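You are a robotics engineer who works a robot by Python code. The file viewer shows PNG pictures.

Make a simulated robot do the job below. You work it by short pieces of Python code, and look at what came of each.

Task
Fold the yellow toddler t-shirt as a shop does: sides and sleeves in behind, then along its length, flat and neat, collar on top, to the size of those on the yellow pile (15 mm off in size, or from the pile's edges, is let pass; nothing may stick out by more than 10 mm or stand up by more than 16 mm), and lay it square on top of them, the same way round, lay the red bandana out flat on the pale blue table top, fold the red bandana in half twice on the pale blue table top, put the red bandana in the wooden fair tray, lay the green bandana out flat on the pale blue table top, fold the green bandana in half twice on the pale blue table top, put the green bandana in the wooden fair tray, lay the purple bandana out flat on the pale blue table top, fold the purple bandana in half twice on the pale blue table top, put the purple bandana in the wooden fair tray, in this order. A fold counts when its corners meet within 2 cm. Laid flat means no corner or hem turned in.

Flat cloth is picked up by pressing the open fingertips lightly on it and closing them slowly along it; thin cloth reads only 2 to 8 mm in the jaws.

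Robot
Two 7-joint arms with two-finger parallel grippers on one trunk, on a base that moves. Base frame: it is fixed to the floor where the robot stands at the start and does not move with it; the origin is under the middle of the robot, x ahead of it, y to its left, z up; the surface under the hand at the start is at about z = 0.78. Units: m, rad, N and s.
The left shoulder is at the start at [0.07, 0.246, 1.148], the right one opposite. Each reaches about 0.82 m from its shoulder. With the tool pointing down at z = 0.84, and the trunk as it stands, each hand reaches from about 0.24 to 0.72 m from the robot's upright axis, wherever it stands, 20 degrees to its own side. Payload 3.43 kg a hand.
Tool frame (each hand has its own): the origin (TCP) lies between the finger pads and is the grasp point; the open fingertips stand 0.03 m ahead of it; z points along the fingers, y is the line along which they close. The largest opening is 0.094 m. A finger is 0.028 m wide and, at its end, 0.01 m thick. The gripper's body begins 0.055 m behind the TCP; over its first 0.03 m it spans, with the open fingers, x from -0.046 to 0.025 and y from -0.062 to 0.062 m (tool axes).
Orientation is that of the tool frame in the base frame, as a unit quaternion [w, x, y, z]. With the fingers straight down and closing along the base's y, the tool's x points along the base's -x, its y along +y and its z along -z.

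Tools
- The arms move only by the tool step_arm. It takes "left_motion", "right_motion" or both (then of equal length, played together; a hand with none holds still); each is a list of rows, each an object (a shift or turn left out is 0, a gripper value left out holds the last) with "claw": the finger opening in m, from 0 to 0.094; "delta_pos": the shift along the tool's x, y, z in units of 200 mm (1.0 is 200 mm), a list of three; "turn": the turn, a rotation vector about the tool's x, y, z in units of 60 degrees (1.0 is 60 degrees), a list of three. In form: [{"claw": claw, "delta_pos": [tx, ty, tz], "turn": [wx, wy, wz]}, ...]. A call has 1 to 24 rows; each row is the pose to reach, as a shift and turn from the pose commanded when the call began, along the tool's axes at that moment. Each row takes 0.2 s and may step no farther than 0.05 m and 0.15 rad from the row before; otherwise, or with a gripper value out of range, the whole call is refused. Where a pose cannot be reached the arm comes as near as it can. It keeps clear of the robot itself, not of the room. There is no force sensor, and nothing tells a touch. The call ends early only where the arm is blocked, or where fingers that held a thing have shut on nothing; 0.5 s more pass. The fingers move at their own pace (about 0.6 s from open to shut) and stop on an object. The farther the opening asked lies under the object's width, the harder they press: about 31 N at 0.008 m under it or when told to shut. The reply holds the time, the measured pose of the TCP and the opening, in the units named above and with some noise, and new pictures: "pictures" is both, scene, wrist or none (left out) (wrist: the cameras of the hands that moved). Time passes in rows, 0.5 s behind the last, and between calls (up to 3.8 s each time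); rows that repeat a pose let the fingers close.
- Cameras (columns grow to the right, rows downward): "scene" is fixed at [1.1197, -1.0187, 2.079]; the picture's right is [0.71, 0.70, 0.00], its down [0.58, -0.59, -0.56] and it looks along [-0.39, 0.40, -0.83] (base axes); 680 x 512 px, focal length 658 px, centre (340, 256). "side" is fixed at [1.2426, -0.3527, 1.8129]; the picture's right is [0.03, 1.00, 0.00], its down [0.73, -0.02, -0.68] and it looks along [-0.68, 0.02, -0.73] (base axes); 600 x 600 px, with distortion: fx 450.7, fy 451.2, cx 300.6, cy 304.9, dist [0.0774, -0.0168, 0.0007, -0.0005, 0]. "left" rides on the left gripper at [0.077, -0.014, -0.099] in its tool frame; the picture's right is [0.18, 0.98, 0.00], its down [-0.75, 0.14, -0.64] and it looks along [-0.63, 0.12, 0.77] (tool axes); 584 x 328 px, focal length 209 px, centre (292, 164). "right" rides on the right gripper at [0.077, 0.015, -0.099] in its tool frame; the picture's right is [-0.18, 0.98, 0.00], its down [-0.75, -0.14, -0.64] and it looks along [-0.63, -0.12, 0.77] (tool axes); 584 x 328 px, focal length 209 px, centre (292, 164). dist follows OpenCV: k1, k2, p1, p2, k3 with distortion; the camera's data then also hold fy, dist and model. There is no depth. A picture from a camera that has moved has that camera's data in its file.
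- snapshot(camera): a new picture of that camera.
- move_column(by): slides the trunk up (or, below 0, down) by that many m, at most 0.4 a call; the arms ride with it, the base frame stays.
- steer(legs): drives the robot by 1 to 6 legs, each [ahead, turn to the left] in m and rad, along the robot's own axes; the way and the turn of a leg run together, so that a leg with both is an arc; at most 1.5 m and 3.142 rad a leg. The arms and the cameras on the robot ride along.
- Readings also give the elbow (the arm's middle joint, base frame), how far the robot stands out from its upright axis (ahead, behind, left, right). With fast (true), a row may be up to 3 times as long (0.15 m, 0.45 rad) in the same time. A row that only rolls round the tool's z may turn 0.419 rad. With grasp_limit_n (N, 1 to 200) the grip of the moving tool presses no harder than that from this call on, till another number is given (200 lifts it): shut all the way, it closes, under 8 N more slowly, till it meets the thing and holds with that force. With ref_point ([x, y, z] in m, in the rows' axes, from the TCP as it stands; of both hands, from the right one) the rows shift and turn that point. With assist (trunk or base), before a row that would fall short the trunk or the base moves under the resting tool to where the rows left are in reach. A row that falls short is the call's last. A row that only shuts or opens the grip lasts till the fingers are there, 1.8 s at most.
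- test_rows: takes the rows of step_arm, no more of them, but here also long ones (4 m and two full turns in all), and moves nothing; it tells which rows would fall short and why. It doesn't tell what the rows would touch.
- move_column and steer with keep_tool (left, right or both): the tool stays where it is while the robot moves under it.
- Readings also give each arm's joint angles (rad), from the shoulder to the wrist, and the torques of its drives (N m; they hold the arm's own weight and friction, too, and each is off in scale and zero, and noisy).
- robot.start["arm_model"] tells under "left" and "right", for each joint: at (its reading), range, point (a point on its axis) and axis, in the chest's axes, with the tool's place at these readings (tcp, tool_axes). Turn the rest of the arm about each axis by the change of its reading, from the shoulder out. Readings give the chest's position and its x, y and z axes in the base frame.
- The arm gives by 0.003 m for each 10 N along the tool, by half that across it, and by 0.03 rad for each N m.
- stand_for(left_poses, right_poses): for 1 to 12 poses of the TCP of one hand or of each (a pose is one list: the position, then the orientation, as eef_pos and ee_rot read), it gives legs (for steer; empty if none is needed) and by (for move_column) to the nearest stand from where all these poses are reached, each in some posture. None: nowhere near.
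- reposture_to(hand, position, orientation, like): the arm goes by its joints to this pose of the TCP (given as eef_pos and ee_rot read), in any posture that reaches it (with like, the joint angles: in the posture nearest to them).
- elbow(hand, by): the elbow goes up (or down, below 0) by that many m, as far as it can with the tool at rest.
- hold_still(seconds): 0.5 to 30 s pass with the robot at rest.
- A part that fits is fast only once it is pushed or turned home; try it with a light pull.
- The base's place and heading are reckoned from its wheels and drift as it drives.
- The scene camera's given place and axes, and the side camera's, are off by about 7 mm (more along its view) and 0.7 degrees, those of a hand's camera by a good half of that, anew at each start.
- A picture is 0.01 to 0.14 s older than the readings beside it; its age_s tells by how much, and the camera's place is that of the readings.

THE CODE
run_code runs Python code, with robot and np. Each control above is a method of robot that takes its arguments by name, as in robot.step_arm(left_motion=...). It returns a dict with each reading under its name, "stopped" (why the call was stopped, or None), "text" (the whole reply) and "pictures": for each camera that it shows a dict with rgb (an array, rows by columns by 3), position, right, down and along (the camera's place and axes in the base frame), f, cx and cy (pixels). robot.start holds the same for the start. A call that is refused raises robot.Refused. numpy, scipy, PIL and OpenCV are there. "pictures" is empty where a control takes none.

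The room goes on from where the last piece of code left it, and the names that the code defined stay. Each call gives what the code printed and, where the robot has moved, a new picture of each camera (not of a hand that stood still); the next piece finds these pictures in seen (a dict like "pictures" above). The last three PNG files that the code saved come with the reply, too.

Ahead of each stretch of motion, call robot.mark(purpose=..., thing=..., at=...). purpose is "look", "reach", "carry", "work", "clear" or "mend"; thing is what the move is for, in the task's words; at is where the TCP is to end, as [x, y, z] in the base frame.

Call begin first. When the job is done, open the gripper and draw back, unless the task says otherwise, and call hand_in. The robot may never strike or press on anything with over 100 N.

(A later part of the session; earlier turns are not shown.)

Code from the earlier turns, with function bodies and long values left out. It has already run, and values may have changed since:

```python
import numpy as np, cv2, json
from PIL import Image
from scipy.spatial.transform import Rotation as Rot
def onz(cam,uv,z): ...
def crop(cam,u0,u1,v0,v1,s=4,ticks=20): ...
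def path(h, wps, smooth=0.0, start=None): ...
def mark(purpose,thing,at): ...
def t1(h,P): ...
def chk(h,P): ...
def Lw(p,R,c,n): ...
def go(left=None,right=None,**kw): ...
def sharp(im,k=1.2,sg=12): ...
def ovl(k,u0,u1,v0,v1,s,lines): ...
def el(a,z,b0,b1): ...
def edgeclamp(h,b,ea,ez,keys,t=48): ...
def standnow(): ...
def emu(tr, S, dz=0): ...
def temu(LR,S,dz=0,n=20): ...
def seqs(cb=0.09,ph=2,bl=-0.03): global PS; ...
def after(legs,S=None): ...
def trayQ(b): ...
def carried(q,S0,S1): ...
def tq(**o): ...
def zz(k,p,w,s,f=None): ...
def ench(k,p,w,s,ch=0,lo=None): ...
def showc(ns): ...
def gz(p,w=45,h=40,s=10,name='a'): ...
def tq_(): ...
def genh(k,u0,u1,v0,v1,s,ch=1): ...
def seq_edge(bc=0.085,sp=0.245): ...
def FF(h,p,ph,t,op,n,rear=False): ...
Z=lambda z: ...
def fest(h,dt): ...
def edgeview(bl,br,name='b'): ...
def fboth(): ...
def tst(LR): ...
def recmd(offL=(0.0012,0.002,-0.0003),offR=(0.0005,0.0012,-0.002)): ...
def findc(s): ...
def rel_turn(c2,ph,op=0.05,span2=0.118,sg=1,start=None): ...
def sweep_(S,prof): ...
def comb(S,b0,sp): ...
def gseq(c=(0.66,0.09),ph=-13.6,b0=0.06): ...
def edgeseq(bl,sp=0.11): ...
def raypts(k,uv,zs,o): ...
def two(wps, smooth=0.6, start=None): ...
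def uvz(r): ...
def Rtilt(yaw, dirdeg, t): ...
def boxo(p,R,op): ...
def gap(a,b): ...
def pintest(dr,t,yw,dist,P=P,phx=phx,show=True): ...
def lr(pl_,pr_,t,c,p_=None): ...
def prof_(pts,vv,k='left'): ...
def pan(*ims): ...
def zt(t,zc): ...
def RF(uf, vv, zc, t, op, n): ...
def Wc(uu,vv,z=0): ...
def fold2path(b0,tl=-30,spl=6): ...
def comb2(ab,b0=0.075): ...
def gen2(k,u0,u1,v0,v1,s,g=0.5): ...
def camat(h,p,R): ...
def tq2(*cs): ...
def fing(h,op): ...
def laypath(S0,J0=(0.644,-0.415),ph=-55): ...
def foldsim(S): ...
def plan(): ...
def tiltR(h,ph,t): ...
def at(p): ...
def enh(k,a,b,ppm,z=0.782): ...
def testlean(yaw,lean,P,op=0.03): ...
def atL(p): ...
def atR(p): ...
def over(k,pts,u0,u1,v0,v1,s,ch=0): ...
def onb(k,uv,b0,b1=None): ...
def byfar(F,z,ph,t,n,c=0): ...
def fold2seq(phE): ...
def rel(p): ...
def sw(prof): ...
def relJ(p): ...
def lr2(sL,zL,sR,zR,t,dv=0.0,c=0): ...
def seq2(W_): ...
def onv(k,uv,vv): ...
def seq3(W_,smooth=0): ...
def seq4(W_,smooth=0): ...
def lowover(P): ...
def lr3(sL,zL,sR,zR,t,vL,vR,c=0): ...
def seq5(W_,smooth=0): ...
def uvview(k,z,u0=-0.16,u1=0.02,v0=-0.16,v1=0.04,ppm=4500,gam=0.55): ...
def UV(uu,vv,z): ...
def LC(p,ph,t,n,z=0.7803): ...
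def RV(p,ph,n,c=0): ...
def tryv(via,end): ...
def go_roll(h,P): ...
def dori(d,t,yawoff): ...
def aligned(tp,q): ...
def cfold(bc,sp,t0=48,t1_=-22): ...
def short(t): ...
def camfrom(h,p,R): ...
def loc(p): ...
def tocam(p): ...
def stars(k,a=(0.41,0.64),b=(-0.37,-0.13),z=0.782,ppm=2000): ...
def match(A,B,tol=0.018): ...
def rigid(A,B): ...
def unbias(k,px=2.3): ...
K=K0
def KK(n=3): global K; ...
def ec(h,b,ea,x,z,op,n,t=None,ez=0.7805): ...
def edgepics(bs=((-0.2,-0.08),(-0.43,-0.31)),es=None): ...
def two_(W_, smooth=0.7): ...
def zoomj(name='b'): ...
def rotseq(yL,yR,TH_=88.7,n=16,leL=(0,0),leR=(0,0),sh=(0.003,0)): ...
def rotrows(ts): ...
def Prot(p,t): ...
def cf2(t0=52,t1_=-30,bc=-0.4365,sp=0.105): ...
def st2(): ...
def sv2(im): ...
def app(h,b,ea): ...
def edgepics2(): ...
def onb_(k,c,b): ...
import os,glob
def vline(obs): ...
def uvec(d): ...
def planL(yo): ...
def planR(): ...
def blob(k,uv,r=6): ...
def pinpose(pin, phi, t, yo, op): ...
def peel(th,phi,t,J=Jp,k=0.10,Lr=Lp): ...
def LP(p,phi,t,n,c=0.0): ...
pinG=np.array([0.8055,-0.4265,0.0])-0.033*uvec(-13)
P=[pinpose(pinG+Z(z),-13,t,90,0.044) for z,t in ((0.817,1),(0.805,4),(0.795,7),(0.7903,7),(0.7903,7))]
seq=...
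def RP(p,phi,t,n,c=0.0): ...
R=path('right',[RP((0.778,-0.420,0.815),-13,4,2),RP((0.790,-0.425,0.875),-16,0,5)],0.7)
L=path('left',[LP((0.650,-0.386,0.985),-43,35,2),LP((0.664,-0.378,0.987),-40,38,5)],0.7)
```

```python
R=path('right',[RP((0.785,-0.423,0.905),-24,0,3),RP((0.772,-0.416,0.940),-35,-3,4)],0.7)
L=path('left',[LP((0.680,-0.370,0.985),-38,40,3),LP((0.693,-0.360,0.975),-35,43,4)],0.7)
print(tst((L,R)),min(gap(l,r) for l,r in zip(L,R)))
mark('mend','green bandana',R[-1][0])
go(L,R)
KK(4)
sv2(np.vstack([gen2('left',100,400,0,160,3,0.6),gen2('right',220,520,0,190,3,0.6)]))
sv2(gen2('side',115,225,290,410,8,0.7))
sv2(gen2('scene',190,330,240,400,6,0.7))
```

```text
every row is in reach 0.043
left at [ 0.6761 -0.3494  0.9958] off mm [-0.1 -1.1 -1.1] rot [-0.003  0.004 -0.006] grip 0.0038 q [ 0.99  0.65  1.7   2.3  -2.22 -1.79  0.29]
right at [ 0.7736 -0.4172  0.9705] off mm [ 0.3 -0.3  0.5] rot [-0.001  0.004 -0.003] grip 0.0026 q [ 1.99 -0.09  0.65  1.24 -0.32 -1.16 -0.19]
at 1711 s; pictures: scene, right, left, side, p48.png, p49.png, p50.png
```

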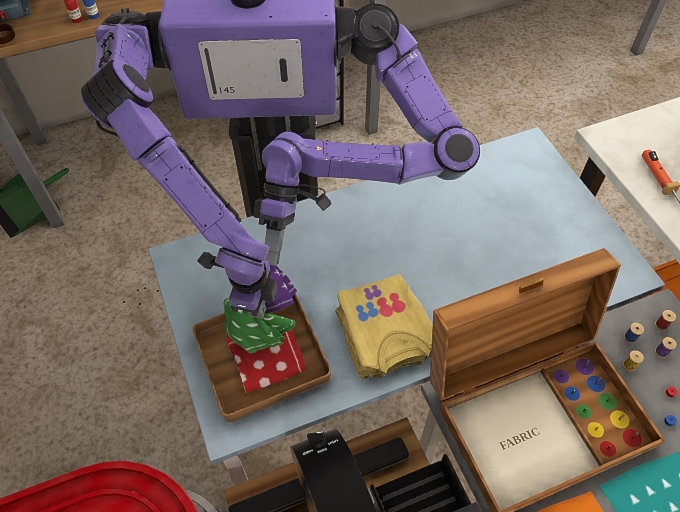

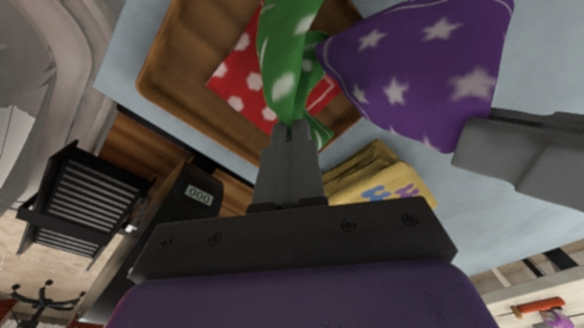

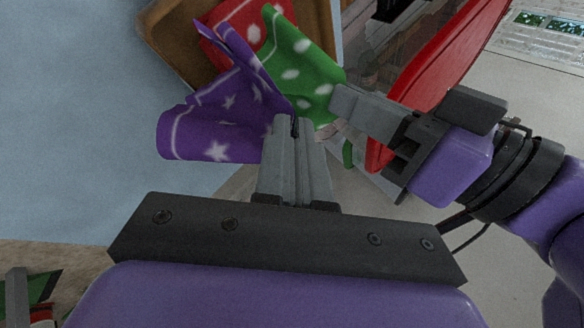

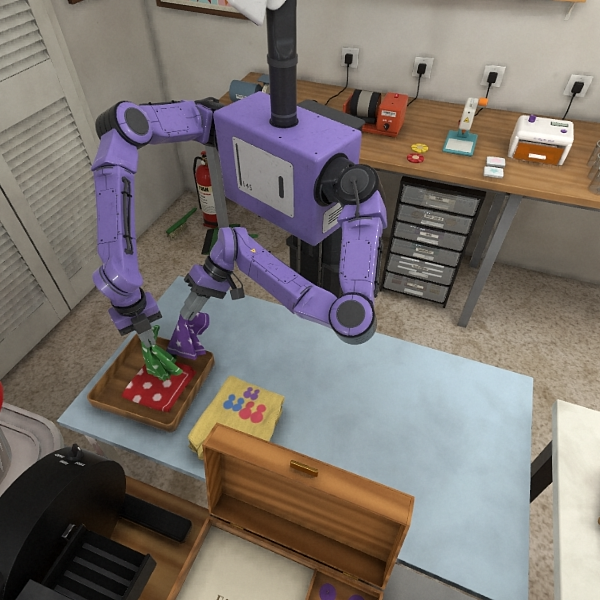

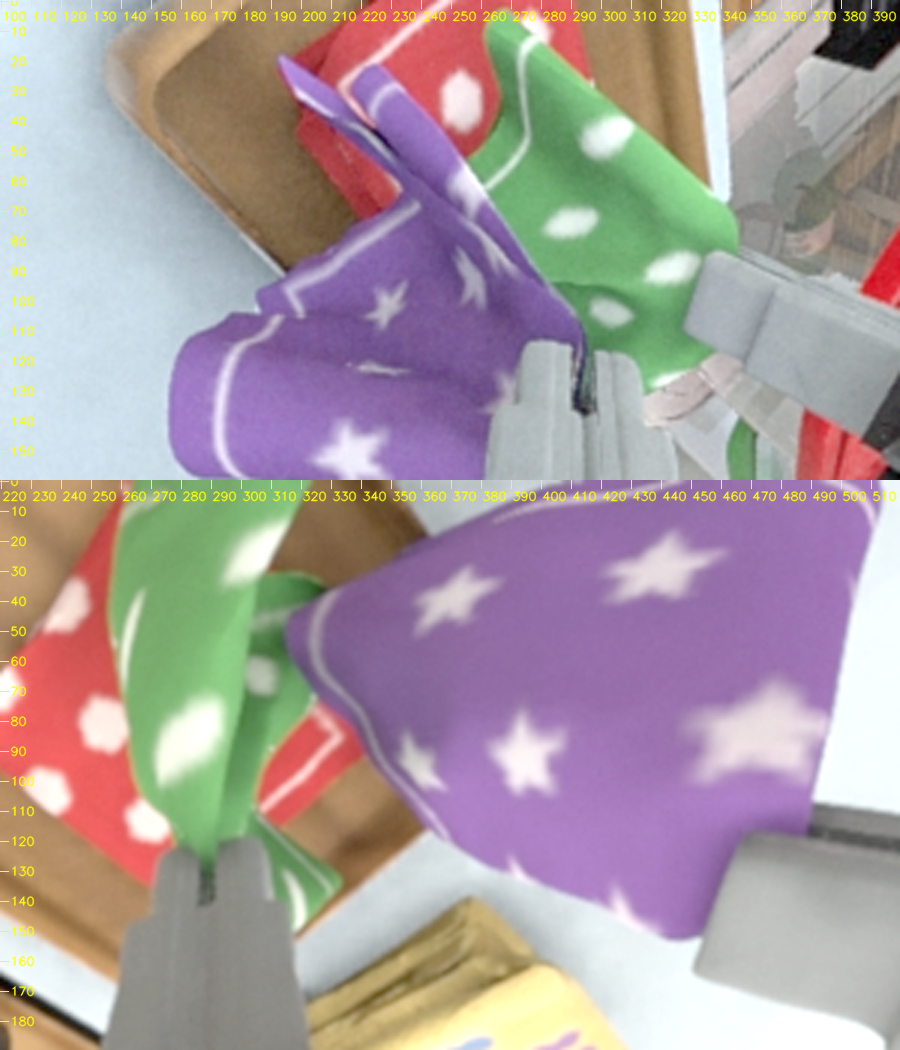

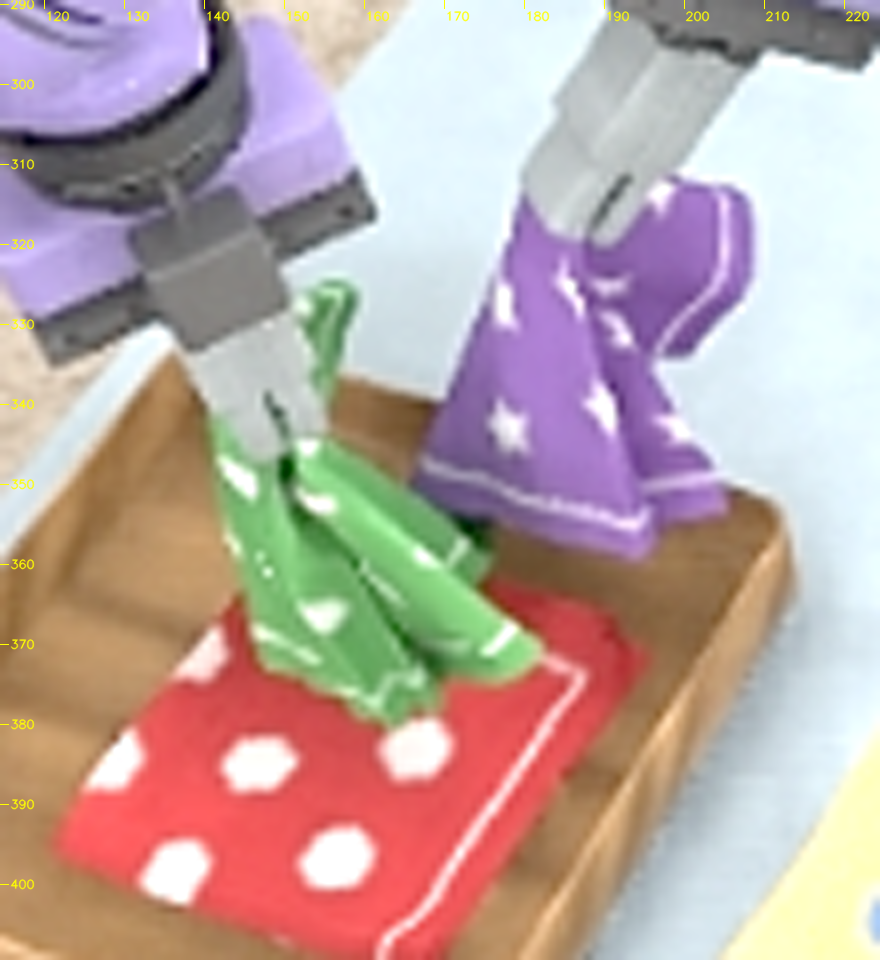

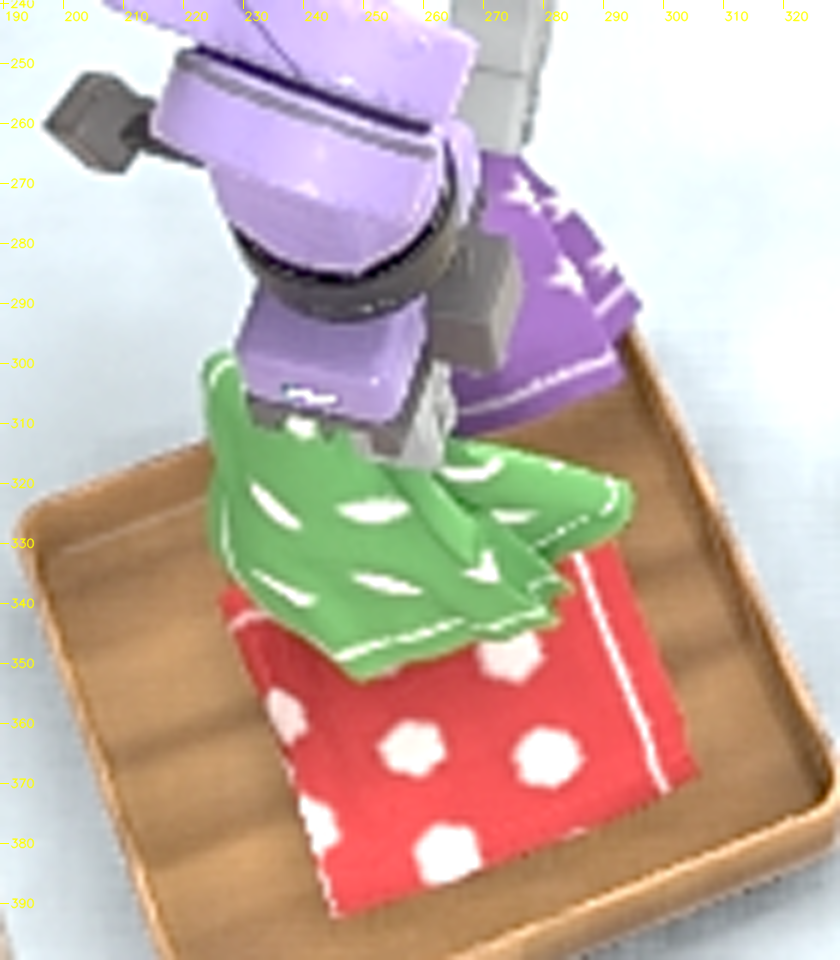

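```python
KK(10)
sv2(sharp(gen2('scene',215,305,290,362,13,0.8),0.8,13))
sv2(sharp(gen2('side',135,190,318,386,15,0.8),0.8,15))
sv2(gen2('right',240,370,0,160,6,0.6))
print('bottom tip',tq(scene=(249,352.5),side=(147.8,373)))
print('low left',tq(scene=(281,343),side=(164,380)))
print('top left',tq(scene=(294.5,323),side=(182,371.5),left=(263,8)))
print('right corner',tq(scene=(226,298.5),side=(156.5,325)))
print('purple lobe',tq(side=(166,351),right=(315,50)))
print('red corner',tq(side=(195.5,371.5),left=(199,27)),tq(side=(187.5,374),left=(213,27),right=(332,84)))
```

```text
bottom tip (array([ 0.7802, -0.453 ,  0.8049]), [1.1, 1.1])
low left (array([ 0.7986, -0.3848,  0.8343]), [0.6, 0.6])
top left (array([ 0.7731, -0.3451,  0.8549]), [1.3, 1.1, 0.5])
right corner (array([ 0.6883, -0.4639,  0.8942]), [1.1, 1.1])
purple lobe (array([ 0.7266, -0.4233,  0.8461]), [0.4, 0.4])
red corner (array([ 0.7246, -0.3487,  0.7898]), [2.1, 2.1]) (array([ 0.7394, -0.3623,  0.7874]), [1.3, 1.6, 1.0])
at 1711 s; pictures: p51.png, p52.png, p53.png
```

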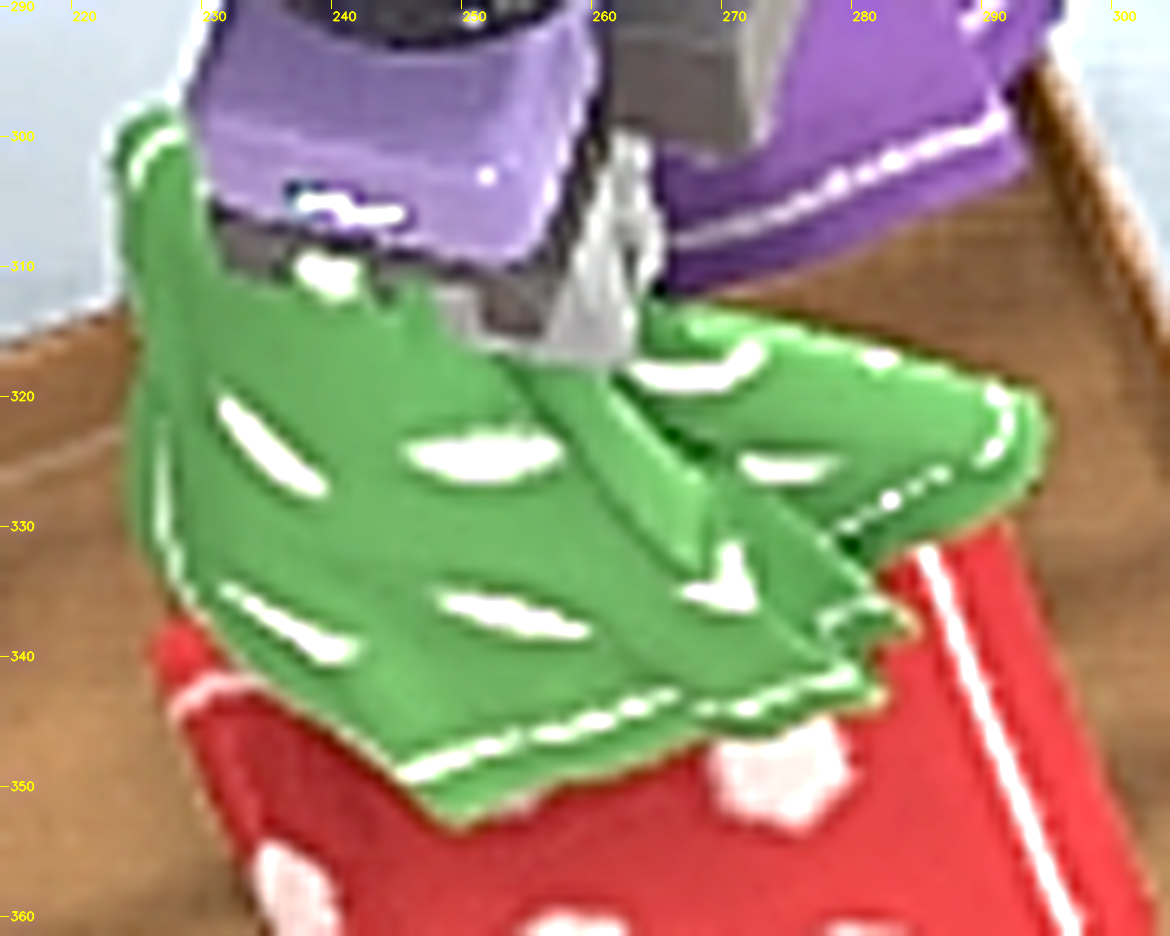

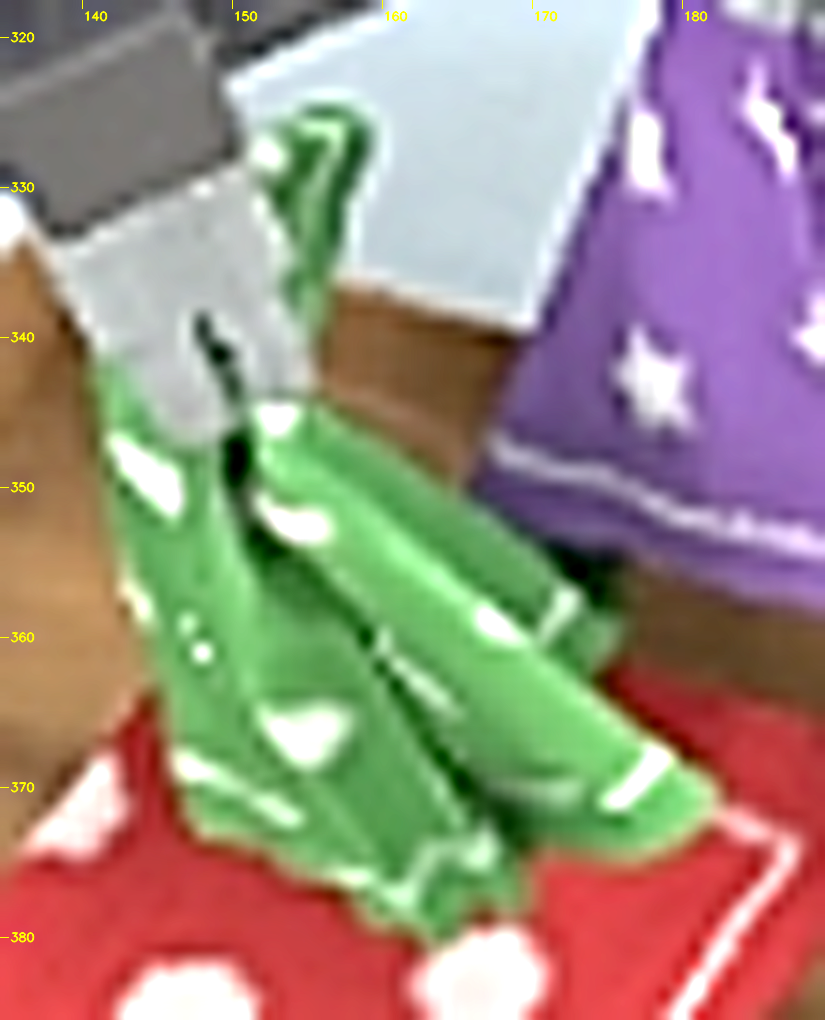

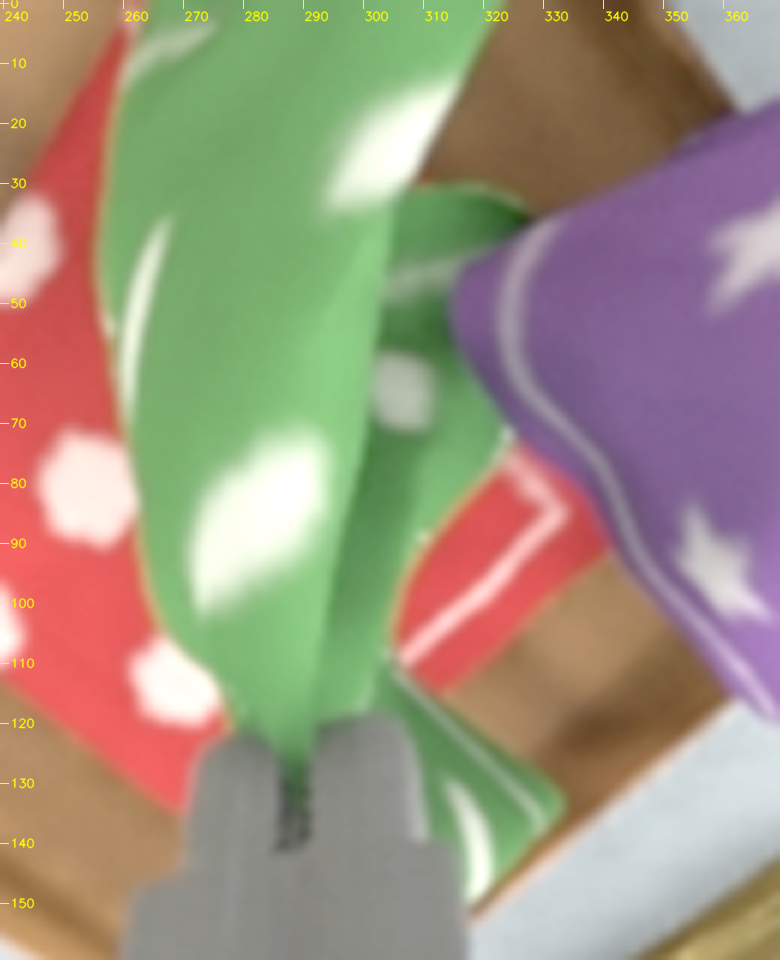

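```python
R=path('right',[RP((0.766,-0.410,0.966),-36,-3,2),RP((0.745,-0.385,0.980),-40,-3,4)],0.7)
L=path('left',[LP((0.692,-0.360,0.993),-36,43,2),LP((0.675,-0.338,1.002),-36,45,4)],0.7)
print(tst((L,R)),min(gap(l,r) for l,r in zip(L,R)))
mark('mend','green bandana',R[-1][0])
go(L,R)
KK(8)
sv2(np.vstack([gen2('left',100,400,0,160,3,0.6),gen2('right',220,520,0,190,3,0.6)]))
sv2(sharp(gen2('side',135,225,290,385,10,0.8),0.8,10))
sv2(sharp(gen2('scene',215,315,245,355,9,0.8),0.8,9))
```

```text
every row is in reach 0.044
left at [ 0.6586 -0.3262  1.0222] off mm [ 0.8 -0.7 -1. ] rot [-0.001  0.006 -0.007] grip 0.0038 q [ 1.    0.73  1.72  2.44 -2.19 -1.86  0.32]
right at [ 0.7462 -0.3868  1.0104] off mm [ 0.  -0.8  0.4] rot [ 0.002  0.006 -0.   ] grip 0.0026 q [ 2.15 -0.1   0.68  1.4  -0.26 -1.14 -0.04]
at 1714 s; pictures: scene, right, left, side, p54.png, p55.png, p56.png
```

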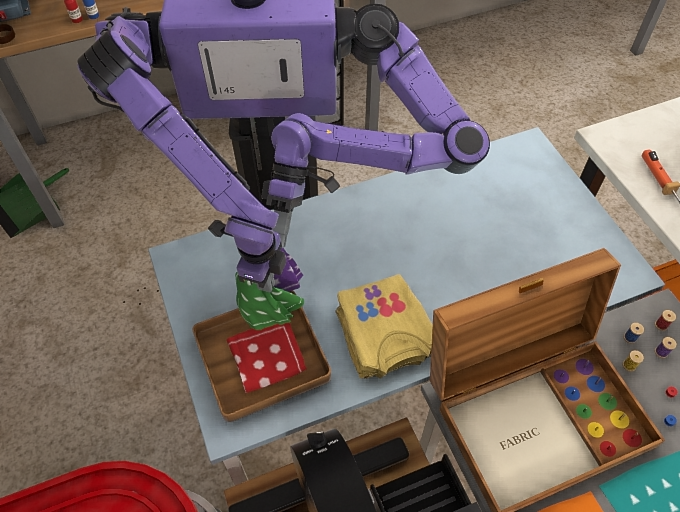

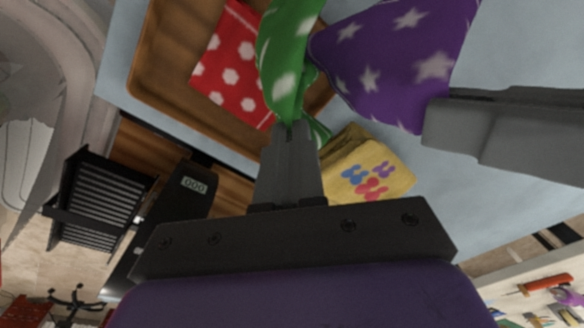

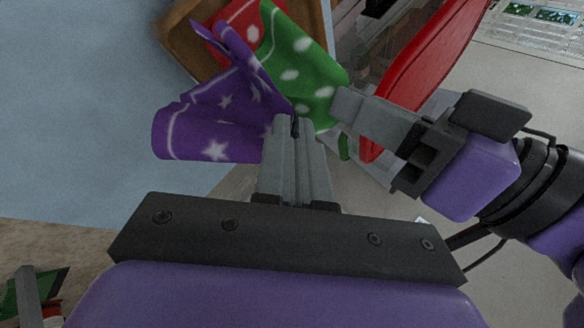

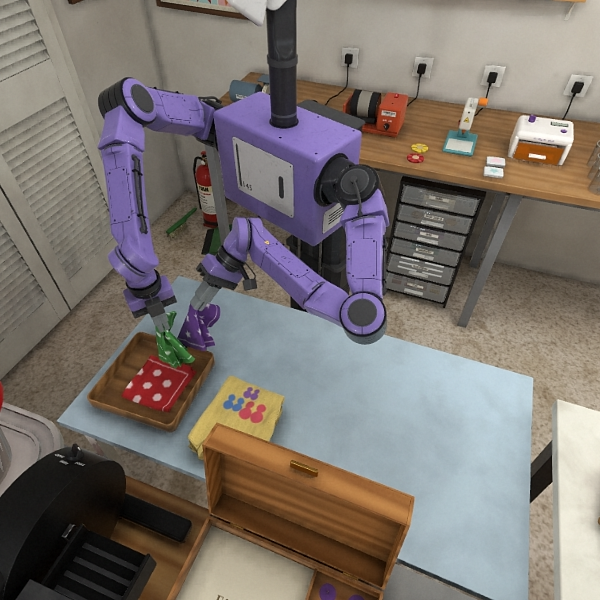

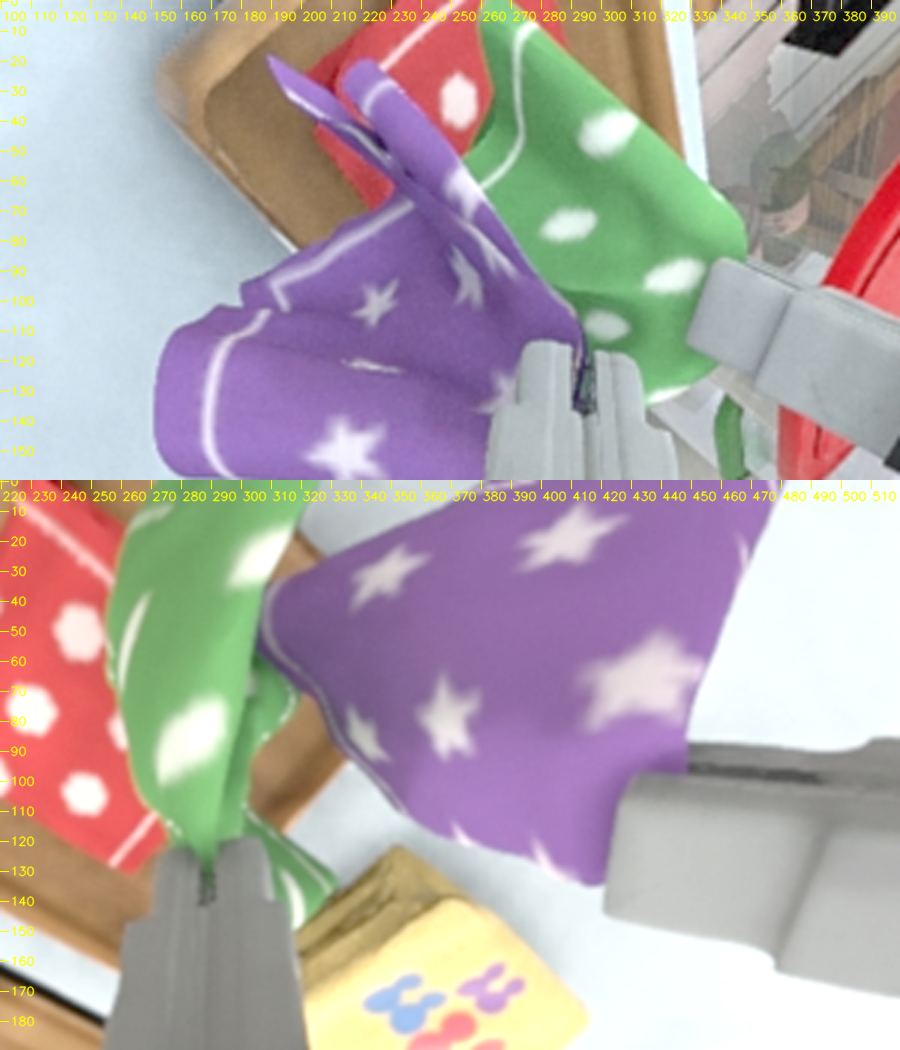

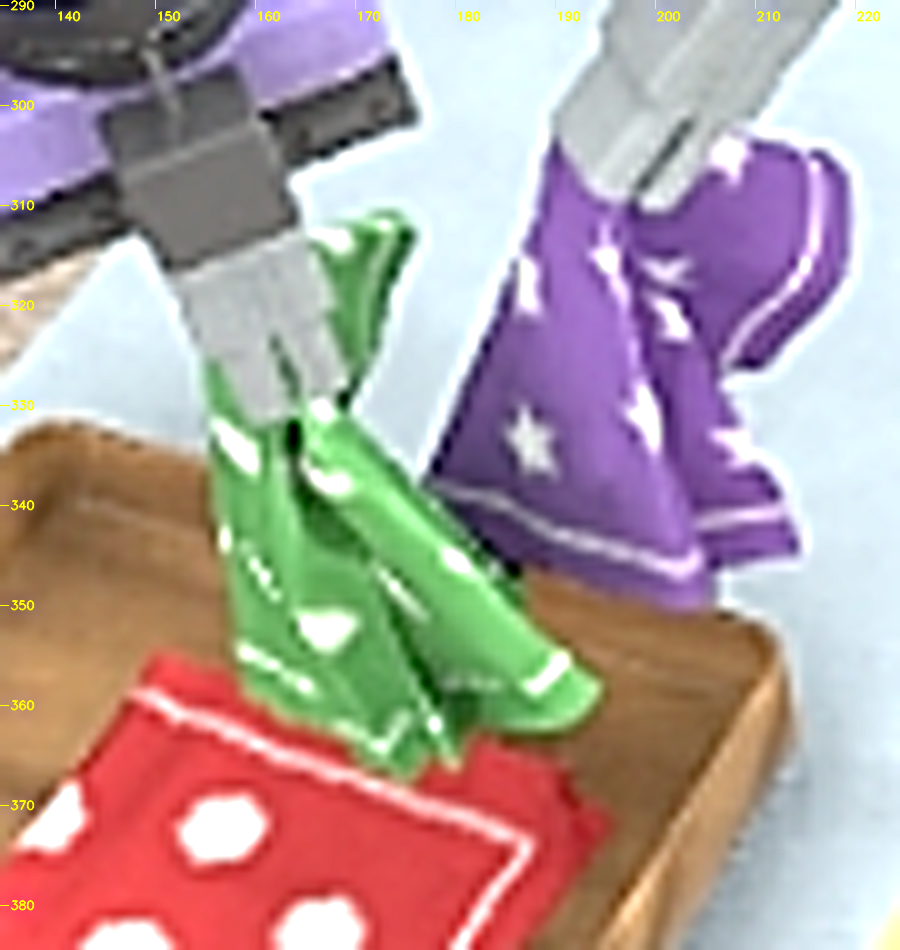

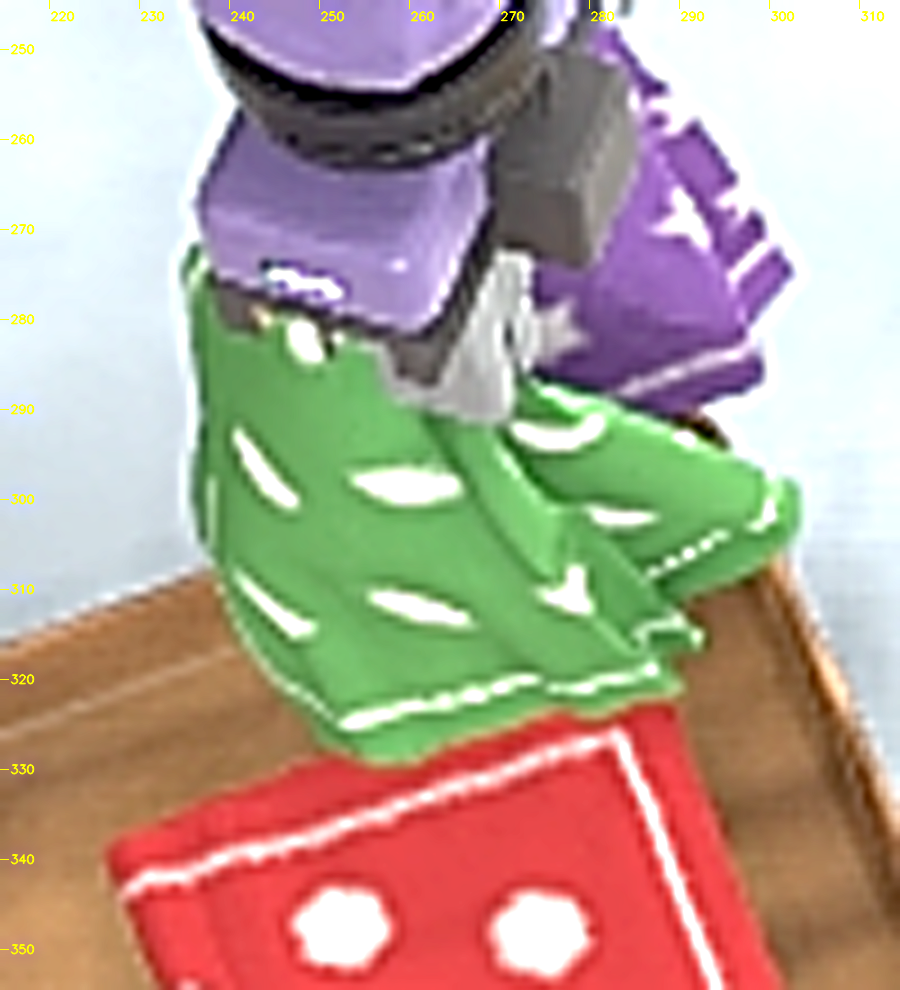

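```python
def genr(k,u0,u1,v0,v1,s,ch=0):
    c=dict(K[k]);r=c['rgb'].astype(float);g=r[...,ch];sub=g[max(v0,0):v1,max(u0,0):u1];l,h=np.percentile(sub,[2,85])
    c['rgb']=(np.clip((r-l*0.5)/(h*1.1-l*0.5),0,1)*255).astype(np.uint8);return sharp(crop(c,u0,u1,v0,v1,s,10),0.8,s)
KK(12)
sv2(np.hstack([genr('side',170,206,352,388,18),genr('scene',268,304,308,344,18)]))
sv2(genr('left',180,260,0,75,12))
print('bottom low',tq(scene=(257,329),side=(159.5,359)))
print('line bend',tq(scene=(253,324.5),side=(158.7,354.5)))
print('low left',tq(scene=(290,321),side=(175,367.5)))
print('low left2',tq(scene=(292.5,316),side=(180,366.5)))
print('top left',tq(scene=(303,301),side=(194.5,358.5)))
print('right corner',tq(scene=(235.5,272),side=(174,311)))
print('spots',tq(scene=(259.5,298.5),side=(160.7,347.3)),tq(scene=(244,296.5),side=(157,343.5)),tq(scene=(248.5,282),side=(158,334)),tq(scene=(278,310),side=(167.3,352.3)),tq(scene=(261,312),side=(164,357)))
```

```text
bottom low (array([ 0.7557, -0.4226,  0.8491]), [0.2, 0.2])
line bend (array([ 0.7478, -0.4277,  0.8574]), [1.0, 1.0])
low left (array([ 0.7796, -0.355 ,  0.8783]), [0.4, 0.4])
low left2 (array([ 0.7708, -0.3461,  0.8771]), [1.4, 1.4])
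top left (array([ 0.7503, -0.3157,  0.8936]), [2.1, 2.1])
right corner (array([ 0.6509, -0.4281,  0.9238]), [0.2, 0.2])
spots (array([ 0.7466, -0.401 ,  0.9208]), [14.7, 14.7]) (array([ 0.7259, -0.4278,  0.9056]), [19.1, 19.1]) (array([ 0.7262, -0.4124,  0.9518]), [19.7, 19.7]) (array([ 0.7686, -0.3741,  0.9183]), [0.7, 0.7]) (array([ 0.747 , -0.4041,  0.8742]), [11.5, 11.5])
at 1714 s; pictures: p57.png, p58.png
```

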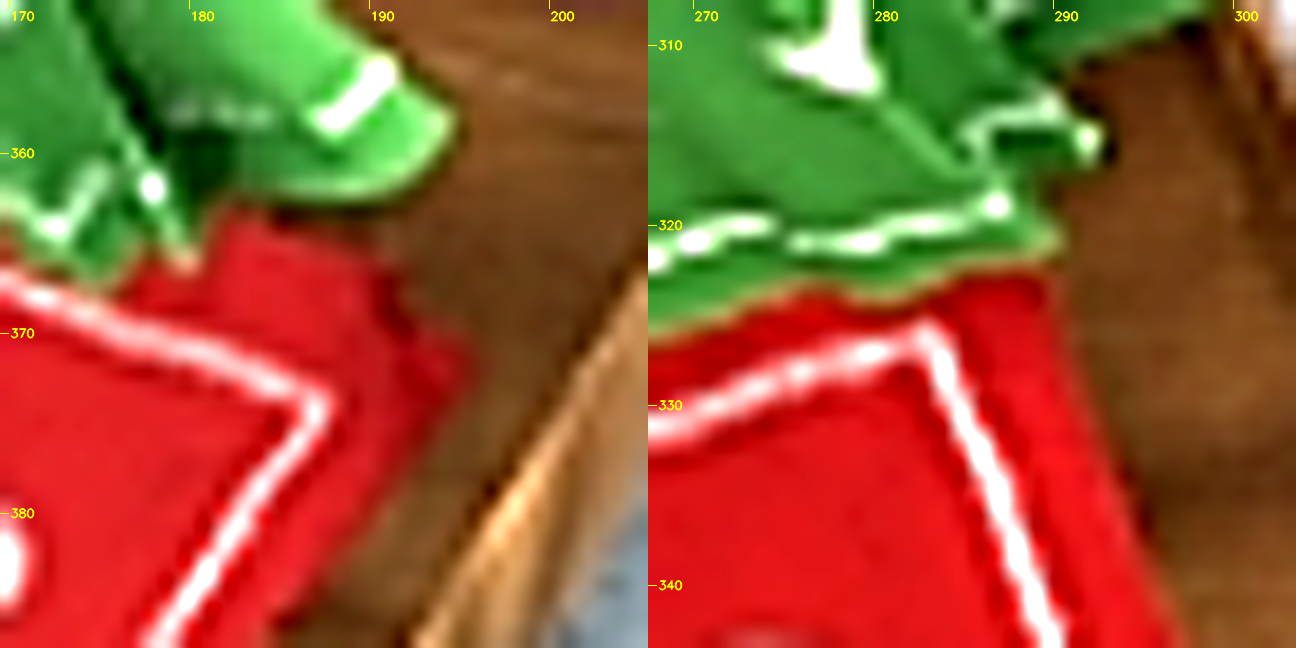

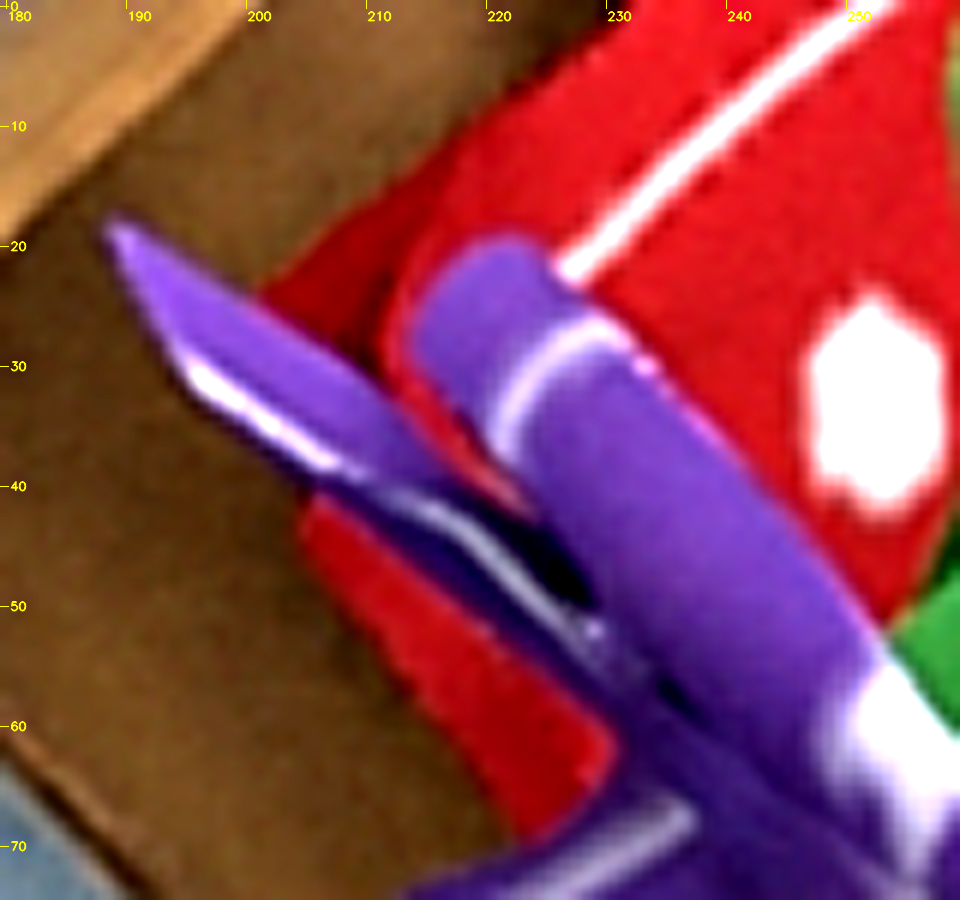

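```python
for z in (0.785,0.79,0.795):
    print(z,[onz(K['side'],uv,z).round(4)[:2] for uv in ((195.8,371.5),(190.5,365.8),(190.5,371))],[onz(K['left'],uv,z).round(4)[:2] for uv in ((198,27),(204.3,43),(211.5,29))])
print(tq(side=(190.5,365.8),left=(204.3,43)))
print(tq(side=(187.3,374.2),scene=(283,326.3)))
print([f for f in sorted(glob.glob('p4*.png'))])
im=np.array(Image.open('p48.png'))[:480,:];sv2(np.array(Image.fromarray(im[20:260,230:470]).resize((960,960),Image.BICUBIC)))
```

```text
0.785 [array([ 0.7219, -0.3481]), array([ 0.7108, -0.371 ]), array([ 0.7256, -0.3622])] [array([ 0.7198, -0.3456]), array([ 0.7147, -0.3638]), array([ 0.7334, -0.3571])]
0.79 [array([ 0.7246, -0.3455]), array([ 0.7136, -0.3684]), array([ 0.7283, -0.3596])] [array([ 0.7185, -0.3434]), array([ 0.7135, -0.3614]), array([ 0.7318, -0.3548])]
0.795 [array([ 0.7273, -0.343 ]), array([ 0.7163, -0.3657]), array([ 0.7309, -0.357 ])] [array([ 0.7172, -0.3413]), array([ 0.7122, -0.3589]), array([ 0.7303, -0.3524])]
(array([ 0.714 , -0.365 ,  0.7896]), [3.1, 3.1])
(array([ 0.7385, -0.3631,  0.7888]), [1.0, 1.0])
['p4.png', 'p40.png', 'p41.png', 'p42.png', 'p43.png', 'p44.png', 'p45.png', 'p46.png', 'p47.png', 'p48.png', 'p49.png']
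at 1714 s; pictures: p59.png
```

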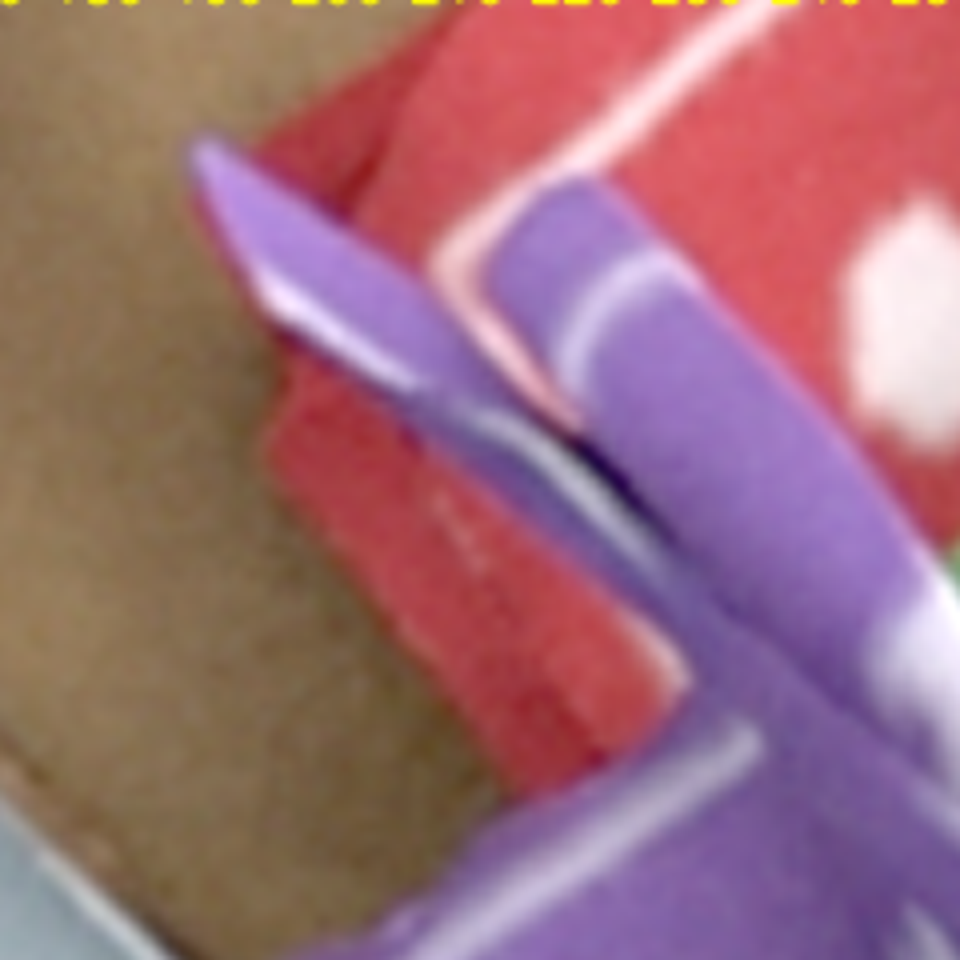

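```python
def RL(phi,t,s,yo=90):
    # s>0: the fingers also point to the left of phi
    return Rot.from_rotvec(uvec(phi)*np.radians(s)).as_matrix()@dori(phi,t,yo)
print(RL(-40,0,20)[:,2])
R=path('right',[Lw(np.array([0.748,-0.410,0.958]),RL(-40,-10,20),0.0,6)],0.5)
L=path('left',[LP((0.676,-0.355,0.992),-30,45,6)],0.5)
print(tst((L,R)),min(gap(l,r) for l,r in zip(L,R)))
mark('mend','green bandana',R[-1][0])
go(L,R)
KK(8)
sv2(np.vstack([gen2('left',100,400,0,160,3,0.6),gen2('right',220,520,0,190,3,0.6)]))
sv2(sharp(gen2('side',125,220,295,390,10,0.8),0.8,10))
sv2(sharp(gen2('scene',210,310,250,360,9,0.8),0.8,9))
```

```text
[ 0.21984631  0.26200263 -0.93969262]
every row is in reach 0.047
left at [ 0.6578 -0.3452  1.0124] off mm [ 0.2 -0.8 -0.8] rot [-0.002  0.003 -0.008] grip 0.0038 q [ 0.97  0.59  1.72  2.35 -2.18 -2.02  0.48]
right at [ 0.7452 -0.4212  0.9865] off mm [-0.3 -0.1  0.7] rot [ 0.002  0.001 -0.005] grip 0.0026 q [ 2.03  0.24  0.74  1.56 -0.37 -0.81 -0.39]
at 1716 s; pictures: scene, right, left, side, p60.png, p61.png, p62.png
```

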